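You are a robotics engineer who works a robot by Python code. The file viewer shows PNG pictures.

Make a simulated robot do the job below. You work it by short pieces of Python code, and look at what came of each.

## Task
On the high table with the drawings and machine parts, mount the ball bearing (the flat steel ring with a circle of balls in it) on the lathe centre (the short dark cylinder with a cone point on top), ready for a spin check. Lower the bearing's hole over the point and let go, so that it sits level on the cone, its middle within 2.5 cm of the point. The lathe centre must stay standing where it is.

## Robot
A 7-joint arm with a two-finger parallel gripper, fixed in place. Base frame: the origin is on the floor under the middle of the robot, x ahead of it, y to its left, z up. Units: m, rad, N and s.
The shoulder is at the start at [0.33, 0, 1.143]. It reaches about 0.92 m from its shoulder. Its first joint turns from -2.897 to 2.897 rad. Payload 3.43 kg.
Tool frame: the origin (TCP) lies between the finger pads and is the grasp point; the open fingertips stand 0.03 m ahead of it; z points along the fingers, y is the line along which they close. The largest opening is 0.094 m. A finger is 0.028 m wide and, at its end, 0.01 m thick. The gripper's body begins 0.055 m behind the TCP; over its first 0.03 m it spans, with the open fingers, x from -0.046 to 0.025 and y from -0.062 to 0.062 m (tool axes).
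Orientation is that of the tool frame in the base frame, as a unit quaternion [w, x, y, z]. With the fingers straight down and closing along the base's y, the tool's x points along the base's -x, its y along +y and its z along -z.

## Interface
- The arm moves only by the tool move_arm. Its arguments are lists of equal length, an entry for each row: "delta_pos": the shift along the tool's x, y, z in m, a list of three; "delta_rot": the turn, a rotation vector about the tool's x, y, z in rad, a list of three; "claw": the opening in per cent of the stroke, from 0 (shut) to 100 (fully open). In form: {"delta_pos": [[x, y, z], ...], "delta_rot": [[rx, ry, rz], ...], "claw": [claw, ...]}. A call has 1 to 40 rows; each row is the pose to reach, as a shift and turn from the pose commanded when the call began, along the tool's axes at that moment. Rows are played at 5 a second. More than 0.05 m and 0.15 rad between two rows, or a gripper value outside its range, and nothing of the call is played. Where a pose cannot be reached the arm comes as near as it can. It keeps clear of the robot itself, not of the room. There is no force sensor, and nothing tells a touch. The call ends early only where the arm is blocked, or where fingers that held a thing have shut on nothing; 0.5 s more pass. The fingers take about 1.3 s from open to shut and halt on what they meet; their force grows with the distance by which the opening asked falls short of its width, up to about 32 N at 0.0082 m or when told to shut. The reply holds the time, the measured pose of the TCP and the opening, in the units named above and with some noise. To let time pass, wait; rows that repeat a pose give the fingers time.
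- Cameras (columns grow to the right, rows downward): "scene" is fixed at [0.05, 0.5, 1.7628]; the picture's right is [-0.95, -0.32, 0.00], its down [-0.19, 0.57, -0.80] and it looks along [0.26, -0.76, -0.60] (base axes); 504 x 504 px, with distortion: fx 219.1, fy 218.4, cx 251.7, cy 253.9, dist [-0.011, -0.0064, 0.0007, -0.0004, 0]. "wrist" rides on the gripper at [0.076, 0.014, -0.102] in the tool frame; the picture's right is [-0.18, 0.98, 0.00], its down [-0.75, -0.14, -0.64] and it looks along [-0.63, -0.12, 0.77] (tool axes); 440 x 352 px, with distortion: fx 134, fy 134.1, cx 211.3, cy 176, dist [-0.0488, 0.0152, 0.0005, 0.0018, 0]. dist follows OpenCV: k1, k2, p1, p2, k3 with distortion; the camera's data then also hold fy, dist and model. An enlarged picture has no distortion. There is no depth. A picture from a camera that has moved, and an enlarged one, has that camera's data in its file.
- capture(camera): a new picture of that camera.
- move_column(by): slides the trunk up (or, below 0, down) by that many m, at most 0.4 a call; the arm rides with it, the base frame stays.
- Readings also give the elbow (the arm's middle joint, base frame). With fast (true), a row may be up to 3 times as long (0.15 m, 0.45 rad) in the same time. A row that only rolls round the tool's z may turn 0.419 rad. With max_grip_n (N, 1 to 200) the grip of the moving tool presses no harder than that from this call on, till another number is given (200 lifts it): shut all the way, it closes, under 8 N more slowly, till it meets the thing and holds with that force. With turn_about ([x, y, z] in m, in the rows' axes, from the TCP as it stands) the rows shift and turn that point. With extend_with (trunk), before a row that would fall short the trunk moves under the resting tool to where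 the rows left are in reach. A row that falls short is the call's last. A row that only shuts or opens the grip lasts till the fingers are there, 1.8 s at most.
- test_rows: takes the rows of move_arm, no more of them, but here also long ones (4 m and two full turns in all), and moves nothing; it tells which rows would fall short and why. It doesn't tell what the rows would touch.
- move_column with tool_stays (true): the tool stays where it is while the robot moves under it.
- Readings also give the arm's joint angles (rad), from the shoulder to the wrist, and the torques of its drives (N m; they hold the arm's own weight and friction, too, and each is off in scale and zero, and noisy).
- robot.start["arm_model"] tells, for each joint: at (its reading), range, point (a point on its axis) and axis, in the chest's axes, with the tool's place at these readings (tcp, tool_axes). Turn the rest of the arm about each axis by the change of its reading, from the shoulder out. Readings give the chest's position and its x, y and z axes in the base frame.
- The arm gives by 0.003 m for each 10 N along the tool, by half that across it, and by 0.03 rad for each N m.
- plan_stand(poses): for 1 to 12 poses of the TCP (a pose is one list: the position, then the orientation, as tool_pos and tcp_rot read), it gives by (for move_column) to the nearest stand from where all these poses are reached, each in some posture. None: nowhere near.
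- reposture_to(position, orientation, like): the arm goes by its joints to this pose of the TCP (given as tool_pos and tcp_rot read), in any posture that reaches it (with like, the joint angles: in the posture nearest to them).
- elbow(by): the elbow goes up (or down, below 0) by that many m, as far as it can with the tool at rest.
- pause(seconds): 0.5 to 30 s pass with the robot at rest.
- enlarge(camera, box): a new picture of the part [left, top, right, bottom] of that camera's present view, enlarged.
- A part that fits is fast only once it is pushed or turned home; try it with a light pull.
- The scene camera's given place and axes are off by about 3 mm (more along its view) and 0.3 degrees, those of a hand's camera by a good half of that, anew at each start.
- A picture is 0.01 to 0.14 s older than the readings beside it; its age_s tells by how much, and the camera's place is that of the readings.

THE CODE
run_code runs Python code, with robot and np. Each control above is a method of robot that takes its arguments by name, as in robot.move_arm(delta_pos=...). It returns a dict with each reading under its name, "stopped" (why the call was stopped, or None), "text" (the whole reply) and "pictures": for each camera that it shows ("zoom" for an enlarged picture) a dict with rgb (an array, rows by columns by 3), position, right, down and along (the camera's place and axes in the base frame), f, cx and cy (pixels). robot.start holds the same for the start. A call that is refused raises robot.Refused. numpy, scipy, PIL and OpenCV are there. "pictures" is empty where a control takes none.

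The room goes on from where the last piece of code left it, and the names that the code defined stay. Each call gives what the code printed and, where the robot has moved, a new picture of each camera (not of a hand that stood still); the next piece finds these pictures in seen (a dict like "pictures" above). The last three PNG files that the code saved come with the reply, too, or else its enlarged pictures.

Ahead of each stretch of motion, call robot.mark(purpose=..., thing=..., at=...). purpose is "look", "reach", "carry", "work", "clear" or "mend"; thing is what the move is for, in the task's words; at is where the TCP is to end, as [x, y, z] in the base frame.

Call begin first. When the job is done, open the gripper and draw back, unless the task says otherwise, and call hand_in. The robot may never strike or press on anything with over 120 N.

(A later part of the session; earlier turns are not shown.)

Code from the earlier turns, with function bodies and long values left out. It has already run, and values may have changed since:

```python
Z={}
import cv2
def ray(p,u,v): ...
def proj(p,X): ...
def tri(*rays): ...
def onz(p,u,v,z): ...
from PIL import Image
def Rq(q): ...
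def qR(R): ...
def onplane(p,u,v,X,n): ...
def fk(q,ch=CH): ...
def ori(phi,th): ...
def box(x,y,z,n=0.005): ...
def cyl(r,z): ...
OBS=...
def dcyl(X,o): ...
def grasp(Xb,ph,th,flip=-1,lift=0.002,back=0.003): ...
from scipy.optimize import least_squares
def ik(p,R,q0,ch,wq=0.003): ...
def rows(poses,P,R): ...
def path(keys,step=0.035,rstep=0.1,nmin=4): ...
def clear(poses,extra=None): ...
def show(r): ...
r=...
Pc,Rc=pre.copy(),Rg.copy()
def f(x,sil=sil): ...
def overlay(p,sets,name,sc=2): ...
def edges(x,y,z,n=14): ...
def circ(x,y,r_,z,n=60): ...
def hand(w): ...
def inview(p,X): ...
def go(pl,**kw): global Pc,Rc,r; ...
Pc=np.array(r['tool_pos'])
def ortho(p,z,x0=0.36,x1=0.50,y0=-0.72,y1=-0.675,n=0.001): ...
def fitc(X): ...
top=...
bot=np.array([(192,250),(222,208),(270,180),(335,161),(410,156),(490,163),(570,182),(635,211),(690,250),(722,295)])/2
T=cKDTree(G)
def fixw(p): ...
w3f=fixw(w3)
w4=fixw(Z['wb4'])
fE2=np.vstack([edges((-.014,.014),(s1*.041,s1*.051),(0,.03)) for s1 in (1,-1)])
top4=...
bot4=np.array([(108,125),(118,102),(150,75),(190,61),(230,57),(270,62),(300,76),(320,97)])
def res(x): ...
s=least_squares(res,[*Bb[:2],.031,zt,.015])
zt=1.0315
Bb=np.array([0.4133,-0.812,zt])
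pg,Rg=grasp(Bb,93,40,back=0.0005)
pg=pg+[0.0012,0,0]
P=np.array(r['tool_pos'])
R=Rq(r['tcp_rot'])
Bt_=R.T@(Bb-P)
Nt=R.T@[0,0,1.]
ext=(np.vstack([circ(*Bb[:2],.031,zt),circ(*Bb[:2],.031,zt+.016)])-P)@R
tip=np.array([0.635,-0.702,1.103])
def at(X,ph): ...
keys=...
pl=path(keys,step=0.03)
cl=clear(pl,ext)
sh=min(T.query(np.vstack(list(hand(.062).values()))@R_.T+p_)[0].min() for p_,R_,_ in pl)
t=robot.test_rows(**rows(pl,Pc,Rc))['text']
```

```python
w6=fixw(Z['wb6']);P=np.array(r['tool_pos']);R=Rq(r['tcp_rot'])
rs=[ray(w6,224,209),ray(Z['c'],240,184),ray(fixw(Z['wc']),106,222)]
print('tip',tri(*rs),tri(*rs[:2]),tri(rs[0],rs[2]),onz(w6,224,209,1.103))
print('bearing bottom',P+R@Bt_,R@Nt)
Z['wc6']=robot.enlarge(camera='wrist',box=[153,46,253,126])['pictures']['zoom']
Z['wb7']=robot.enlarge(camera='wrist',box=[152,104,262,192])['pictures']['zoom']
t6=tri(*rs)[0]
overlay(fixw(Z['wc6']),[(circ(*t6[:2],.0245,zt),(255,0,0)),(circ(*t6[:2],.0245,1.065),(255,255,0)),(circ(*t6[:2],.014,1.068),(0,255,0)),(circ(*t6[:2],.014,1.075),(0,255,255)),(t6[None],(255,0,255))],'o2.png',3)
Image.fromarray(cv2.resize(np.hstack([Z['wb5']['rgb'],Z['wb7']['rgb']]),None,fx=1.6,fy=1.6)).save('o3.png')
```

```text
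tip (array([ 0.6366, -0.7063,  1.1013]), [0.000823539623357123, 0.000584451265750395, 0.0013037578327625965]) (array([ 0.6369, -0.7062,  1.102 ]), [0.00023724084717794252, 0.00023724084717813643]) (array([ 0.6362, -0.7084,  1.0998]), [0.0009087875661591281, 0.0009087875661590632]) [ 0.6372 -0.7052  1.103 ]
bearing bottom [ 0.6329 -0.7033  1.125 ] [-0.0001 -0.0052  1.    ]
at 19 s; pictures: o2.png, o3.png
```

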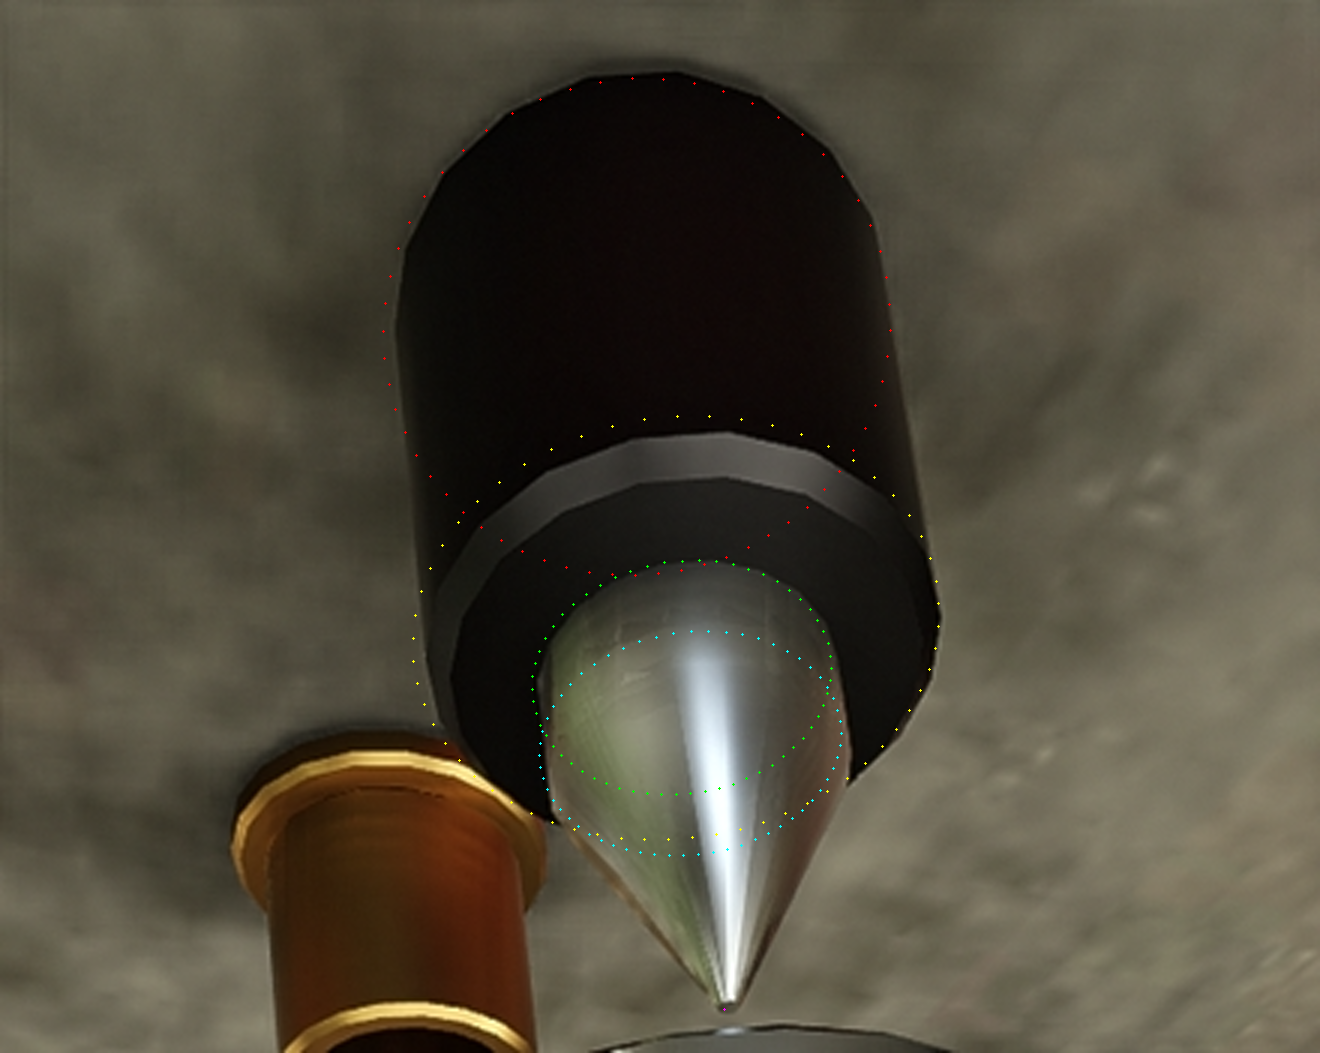

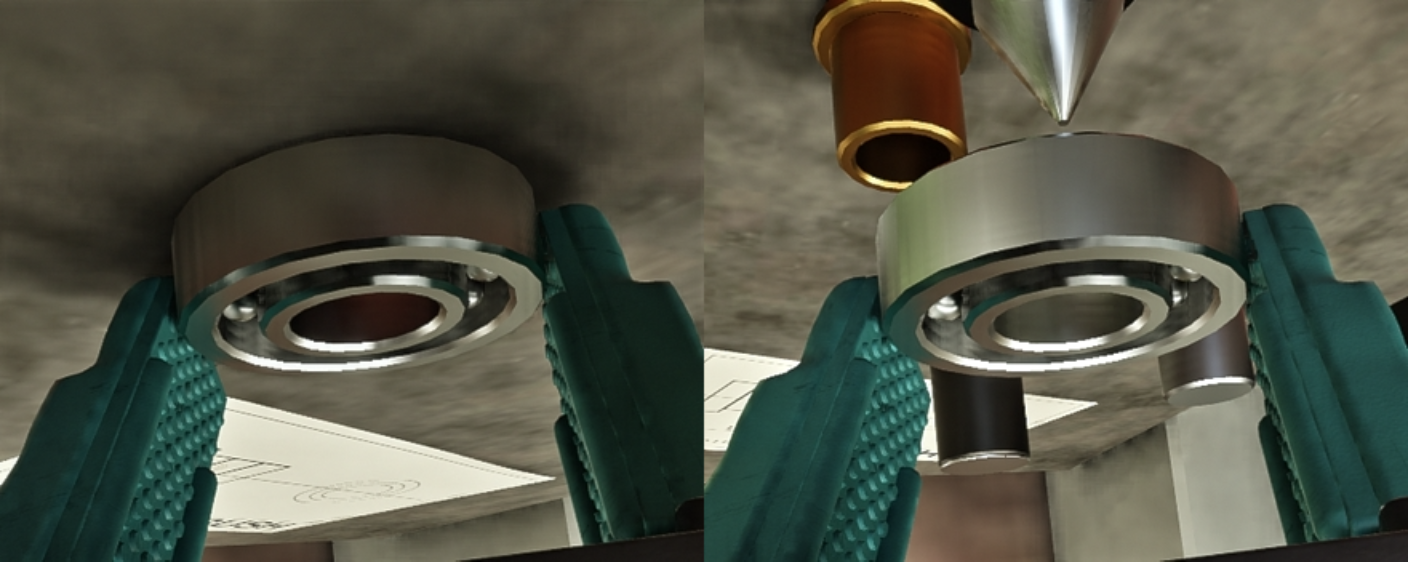

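```python
w7=fixw(Z['wb7'])
top7=np.array([(111,207),(122,187),(150,169),(200,153),(250,147),(300,151),(328,160),(340,176)])
bot7=np.array([(109,137),(122,120),(150,102),(190,88),(235,82),(280,87),(312,97),(329,112)])
def res(x):
    o=[]
    for pts,z in ((top7,x[2]+x[3]),(bot7,x[2])):
        c=proj(w7,circ(x[0],x[1],.031,z,3000));o+=[np.linalg.norm(c-q_,axis=1).min() for q_ in pts]
    o+=list(proj(w7,[x[0],x[1],x[2]+x[3]+.001])[0]-[228,200])
    return o
s=least_squares(res,[*(P+R@Bt_),.015],diff_step=1e-4,x_scale=1e-3);print(s.x,np.abs(s.fun).max(),P+R@Bt_)
tip=np.array([0.637,-0.7058,1.102])
bc=(s.x[:3]+(P+R@Bt_))/2
d=np.r_[tip[:2]-bc[:2],1.0865-1.125];print(d)
if np.linalg.norm(d[:2])<0.008:
    go(path([(Pc,Rc,0),(Pc+d*[1,1,.45],Rc,0),(Pc+d,Rc,0)],nmin=6))
    Z['wb8']=robot.enlarge(camera='wrist',box=[152,84,262,172])['pictures']['zoom']
    P=np.array(r['tool_pos']);R=Rq(r['tcp_rot']);print('bearing bottom',P+R@Bt_)
    overlay(fixw(Z['wb8']),[(circ(*tip[:2],.024,zt),(255,0,0)),(circ(*tip[:2],.024,1.066),(255,255,0)),(tip[None],(255,0,255))],'o2.png',3)
```

```text
[ 0.6331 -0.7072  1.1211  0.0158] 2.3506688587994233 [ 0.6329 -0.7033  1.125 ]
[ 0.004  -0.0005 -0.0385]
stopped None
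t 20.8
tool_pos [0.6388, -0.6952, 1.1209]
tcp_rot [0.215, 0.73, 0.592, -0.265]
width 0.0607
joint angles [0.618, 1.365, 1.375, 0.714, -1.653, -0.93, 0.59]
joint torques [-0.25, 28.63, -8.19, 2.56, -1.46, 0.73, 0.03]
elbow [0.6058, -0.242, 1.2754]
chest position [0.3301, 0.0001, 1.3425]
cmd [ 0.6405 -0.6941  1.1197] err [-0.0017 -0.0011  0.0012] [ 0.0015 -0.0005  0.0015]
bearing bottom [ 0.6373 -0.7035  1.0877]
at 21 s; pictures: scene, wrist, o2.png
```

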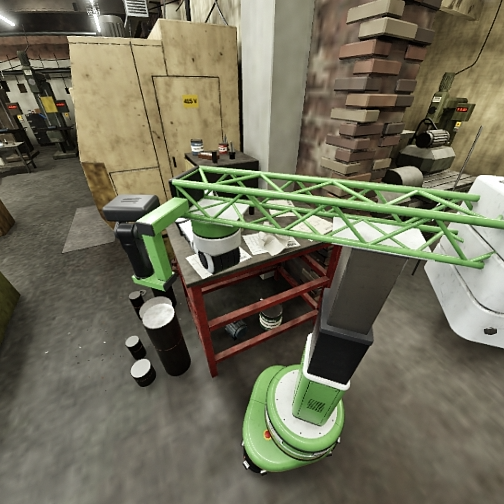

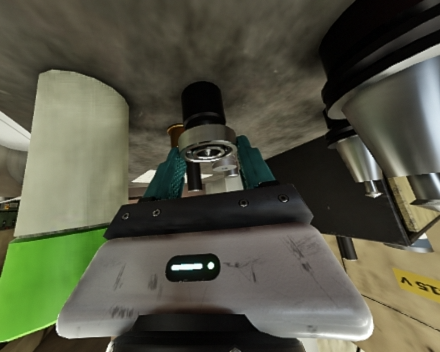

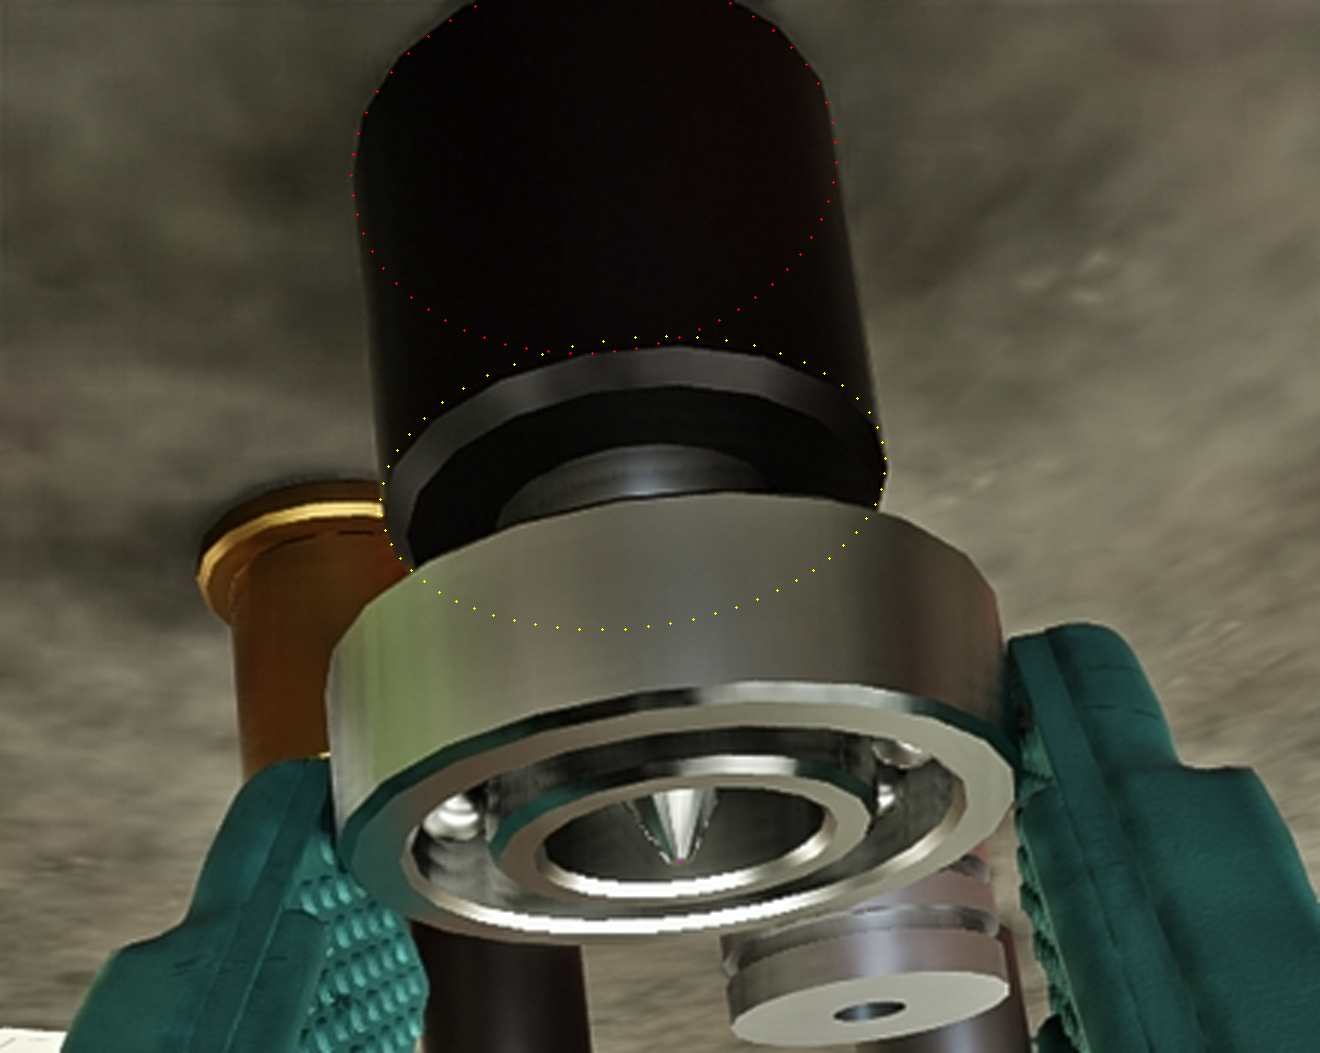

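```python
w8=fixw(Z['wb8']);wc6=fixw(Z['wc6'])
print(tri(ray(w8,681/3-.5,863/3-.5),ray(wc6,727/3-.5,1012/3-.5)))
print('rim vertex',tri(ray(w8,680/3-.5,346/3-.5),ray(wc6,730/3-.5,432/3-.5)))
cs=np.array([(560,822),(620,893),(690,975),(846,785),(800,880),(755,968)])/3-.5
def res(x):
    o=[]
    for u,v in cs:
        a,d=ray(wc6,u,v);X=a+np.linspace(.1,.22,2400)[:,None]*d
        o.append((np.hypot(X[:,0]-x[0],X[:,1]-tip[1])-(x[1]-X[:,2])*x[2]).min())
    return o
s2_=least_squares(res,[tip[0],1.103,.57]);print(s2_.x,s2_.fun,'seat z',s2_.x[1]-.0125/s2_.x[2])
top8=np.array([(333,850),(345,825),(378,790),(440,750),(520,720),(610,697),(700,684),(790,682),(870,688),(945,705),(1000,738),(1015,765)])/3-.5
bot8=np.array([(330,657),(362,608),(420,565),(500,530),(595,502),(700,491),(790,494),(870,509),(925,528),(968,558),(995,595)])/3-.5
hole8=np.array([(543,850),(560,822),(610,797),(690,785),(770,787),(815,803),(826,820),(800,848),(740,870),(660,882),(580,875)])/3-.5
for rad in (.0305,.031):
    def res(x):
        o=[]
        for pts,z,rr in ((top8,x[2]+x[3],rad),(bot8,x[2],rad),(hole8,x[2]+x[3]+.0005,x[4])):
            X=np.array([onz(w8,u,v,z) for u,v in pts]);o+=list(np.hypot(X[:,0]-x[0],X[:,1]-x[1])-rr)
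        return o
    s=least_squares(res,[.637,-.705,1.086,.015,.0125]);print(rad,s.x,np.abs(s.fun).max())
```

```text
(array([ 0.6372, -0.7051,  1.1024]), [0.00010047680827503164, 0.00010047680827489906])
rim vertex (array([ 0.6499, -0.6844,  1.0676]), [0.00012337076962863386, 0.0001233707696288713])
[0.6372 1.1029 0.5619] [-0.0001  0.      0.0001  0.0001  0.0001 -0.0002] seat z 1.080650842533146
0.0305 [ 0.6373 -0.7067  1.0835  0.0155  0.0127] 0.001045220384625442
0.031 [ 0.6366 -0.7088  1.0825  0.0157  0.0129] 0.0010550974889965703
at 21 s; pictures: none, as the robot has not moved
```

```python
pf=Pc+[0,0.001,-0.003]
go(path([(Pc,Rc,0),(pf,Rc,0)],nmin=2))
Z['wb9']=robot.enlarge(camera='wrist',box=[152,84,262,172])['pictures']['zoom']
end=pf+[0.015,0.07,0.16]
robot.mark(purpose='clear',thing='ball bearing',at=[float(x) for x in end])
go([(Pc,Rc,86)])
Z['wb10']=robot.enlarge(camera='wrist',box=[152,84,262,172])['pictures']['zoom']
Image.fromarray(cv2.resize(np.hstack([Z['wb9']['rgb'],Z['wb10']['rgb']]),None,fx=1.8,fy=1.8,interpolation=cv2.INTER_CUBIC)).save('o3.png')
```

```text
stopped None
t 21.3
tool_pos [0.6379, -0.694, 1.1183]
tcp_rot [0.217, 0.73, 0.592, -0.266]
width 0.0607
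joint angles [0.614, 1.361, 1.375, 0.721, -1.651, -0.927, 0.59]
joint torques [-1.55, 26.92, -7.38, 2.78, -1.13, 0.51, 0.04]
elbow [0.6066, -0.2416, 1.2739]
chest position [0.33, 0.0, 1.3425]
cmd [ 0.6405 -0.6931  1.1167] err [-0.0026 -0.0009  0.0016] [-0.0026 -0.0014  0.0021]
stopped None
t 22.3
tool_pos [0.6389, -0.6931, 1.1164]
tcp_rot [0.217, 0.73, 0.592, -0.266]
width 0.0804
joint angles [0.613, 1.358, 1.374, 0.723, -1.649, -0.925, 0.59]
joint torques [0.16, 27.56, -7.91, 1.48, -1.39, 0.47, 0.06]
elbow [0.6056, -0.239, 1.2706]
chest position [0.3301, 0.0002, 1.3425]
cmd [ 0.6405 -0.6931  1.1167] err [-0.0016  0.     -0.0003] [-0.0026 -0.0014  0.0021]
at 22 s; pictures: scene, wrist, o3.png
```

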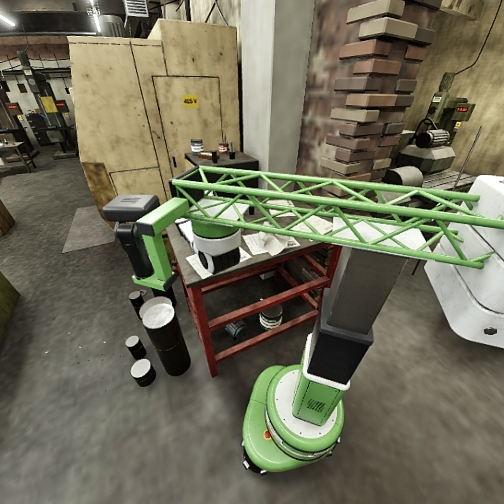

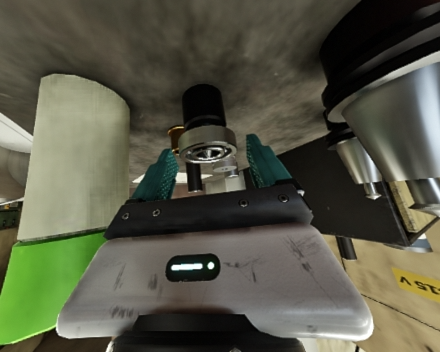

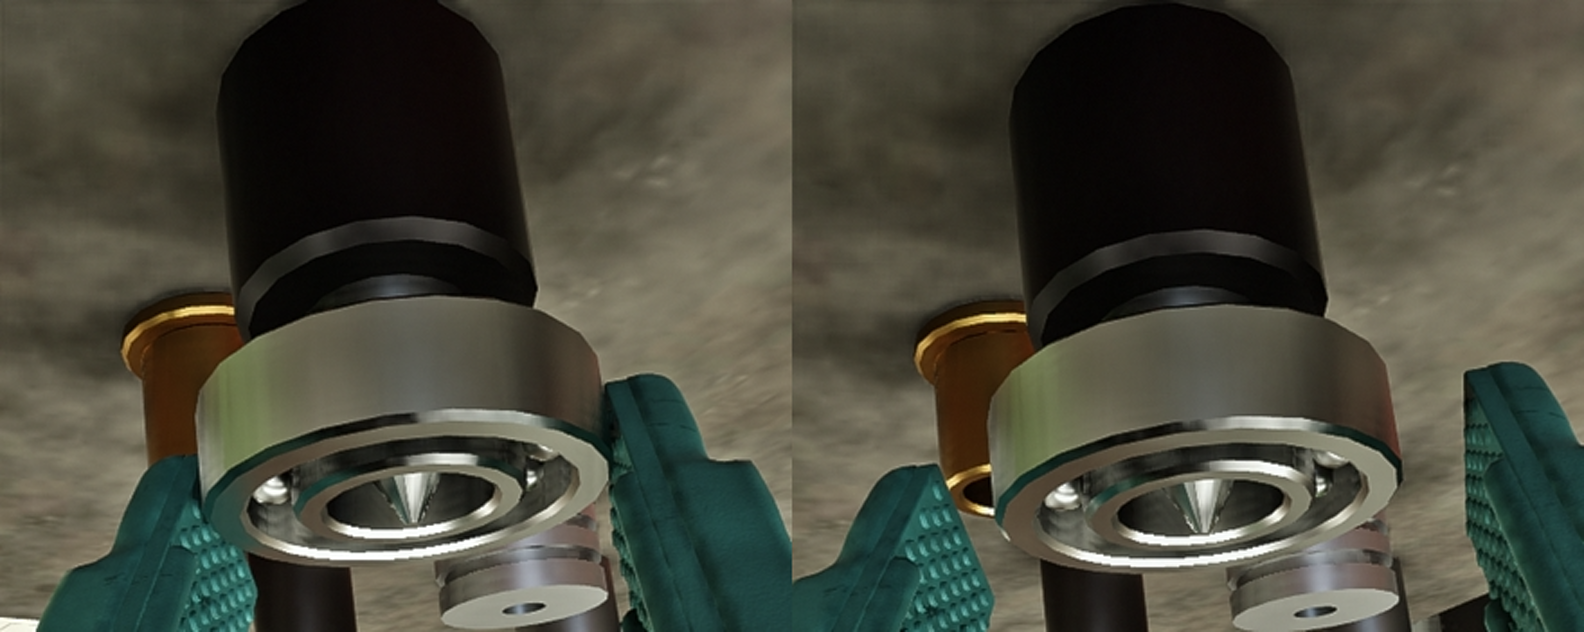

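```python
pl=path([(Pc,Rc,86),(Pc+[0.0035,0.016,0.035],Rc,86),(end,Rc,100)],step=0.03);cl=clear(pl);print(cl)
if min(cl.values())>0.015:
    go(pl)
    W9=robot.capture(camera='wrist')['pictures']['wrist'];u,v=proj(fixw(W9),tip-[0,0,.025])[0]
    Z['fin']=robot.enlarge(camera='wrist',box=[int(u-50),max(0,int(v-40)),int(u+50),int(v+40)])['pictures']['zoom']
    tip=np.array([0.6372,-0.7051,1.1024])
    overlay(fixw(Z['fin']),[(circ(*tip[:2],.024,zt),(255,0,0)),(circ(*tip[:2],.0305,1.097),(255,255,0)),(tip[None],(255,0,255))],'o2.png',2)
    Image.fromarray(robot.enlarge(camera='scene',box=[160,150,330,290])['pictures']['zoom']['rgb']).save('o3.png')
```

```text
{'can': 0.029, 'h1': 0.044, 'h1t': 0.052, 'h2': 0.126, 'bush': 0.052, 'cyl': 0.173, 'tip': 0.034}
stopped None
t 24.3
tool_pos [0.6536, -0.6244, 1.2755]
tcp_rot [0.215, 0.731, 0.591, -0.265]
width 0.0927
joint angles [0.394, 1.576, 1.332, 1.038, -1.703, -1.126, 0.389]
joint torques [0.25, 24.72, -9.24, 0.85, -1.28, 0.49, 0.05]
elbow [0.6552, -0.1756, 1.3543]
chest position [0.3301, 0.0002, 1.3428]
cmd [ 0.6555 -0.6231  1.2767] err [-0.0019 -0.0013 -0.0012] [ 0.0014 -0.0014 -0.0012]
at 24 s; pictures: scene, wrist, o2.png, o3.png
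```

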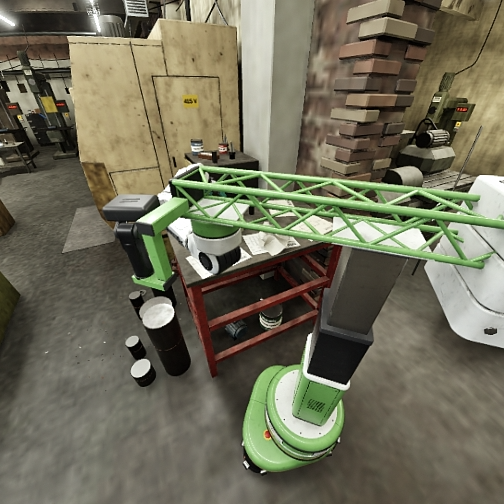

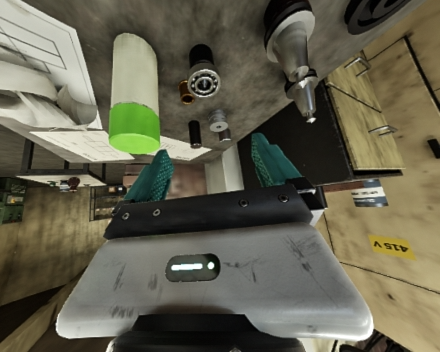

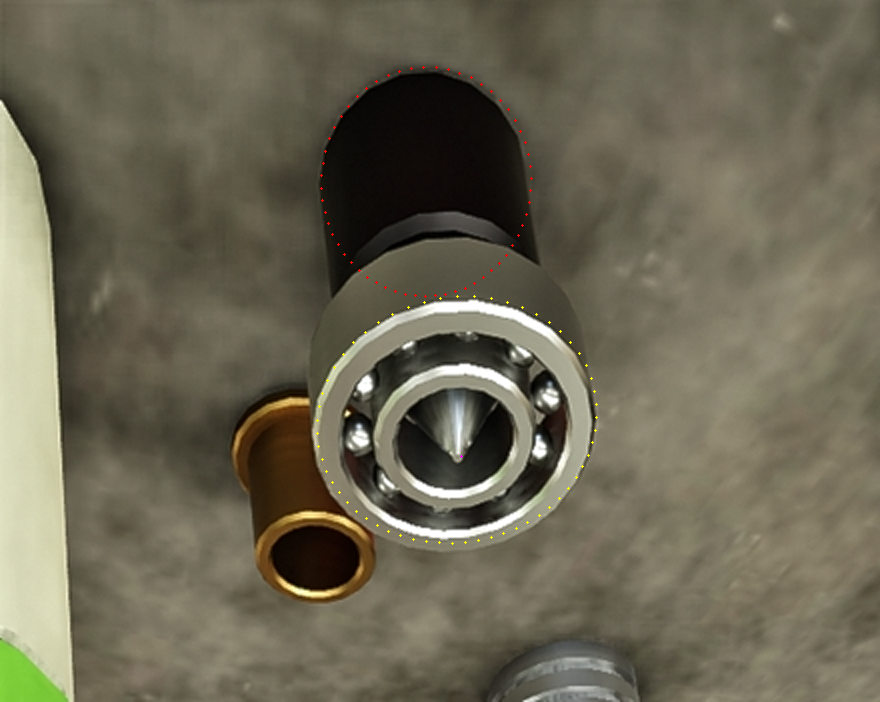

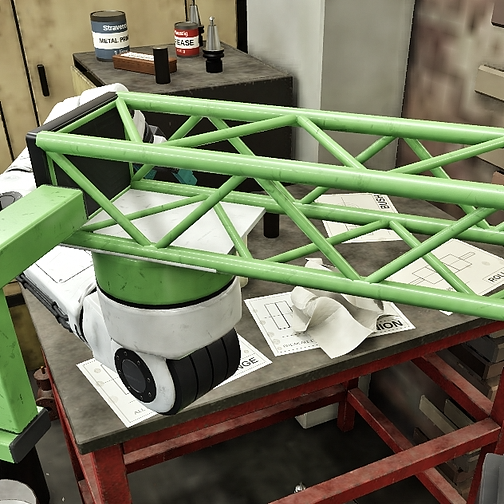

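Request:
hand_in()

```text
Handed in.
```

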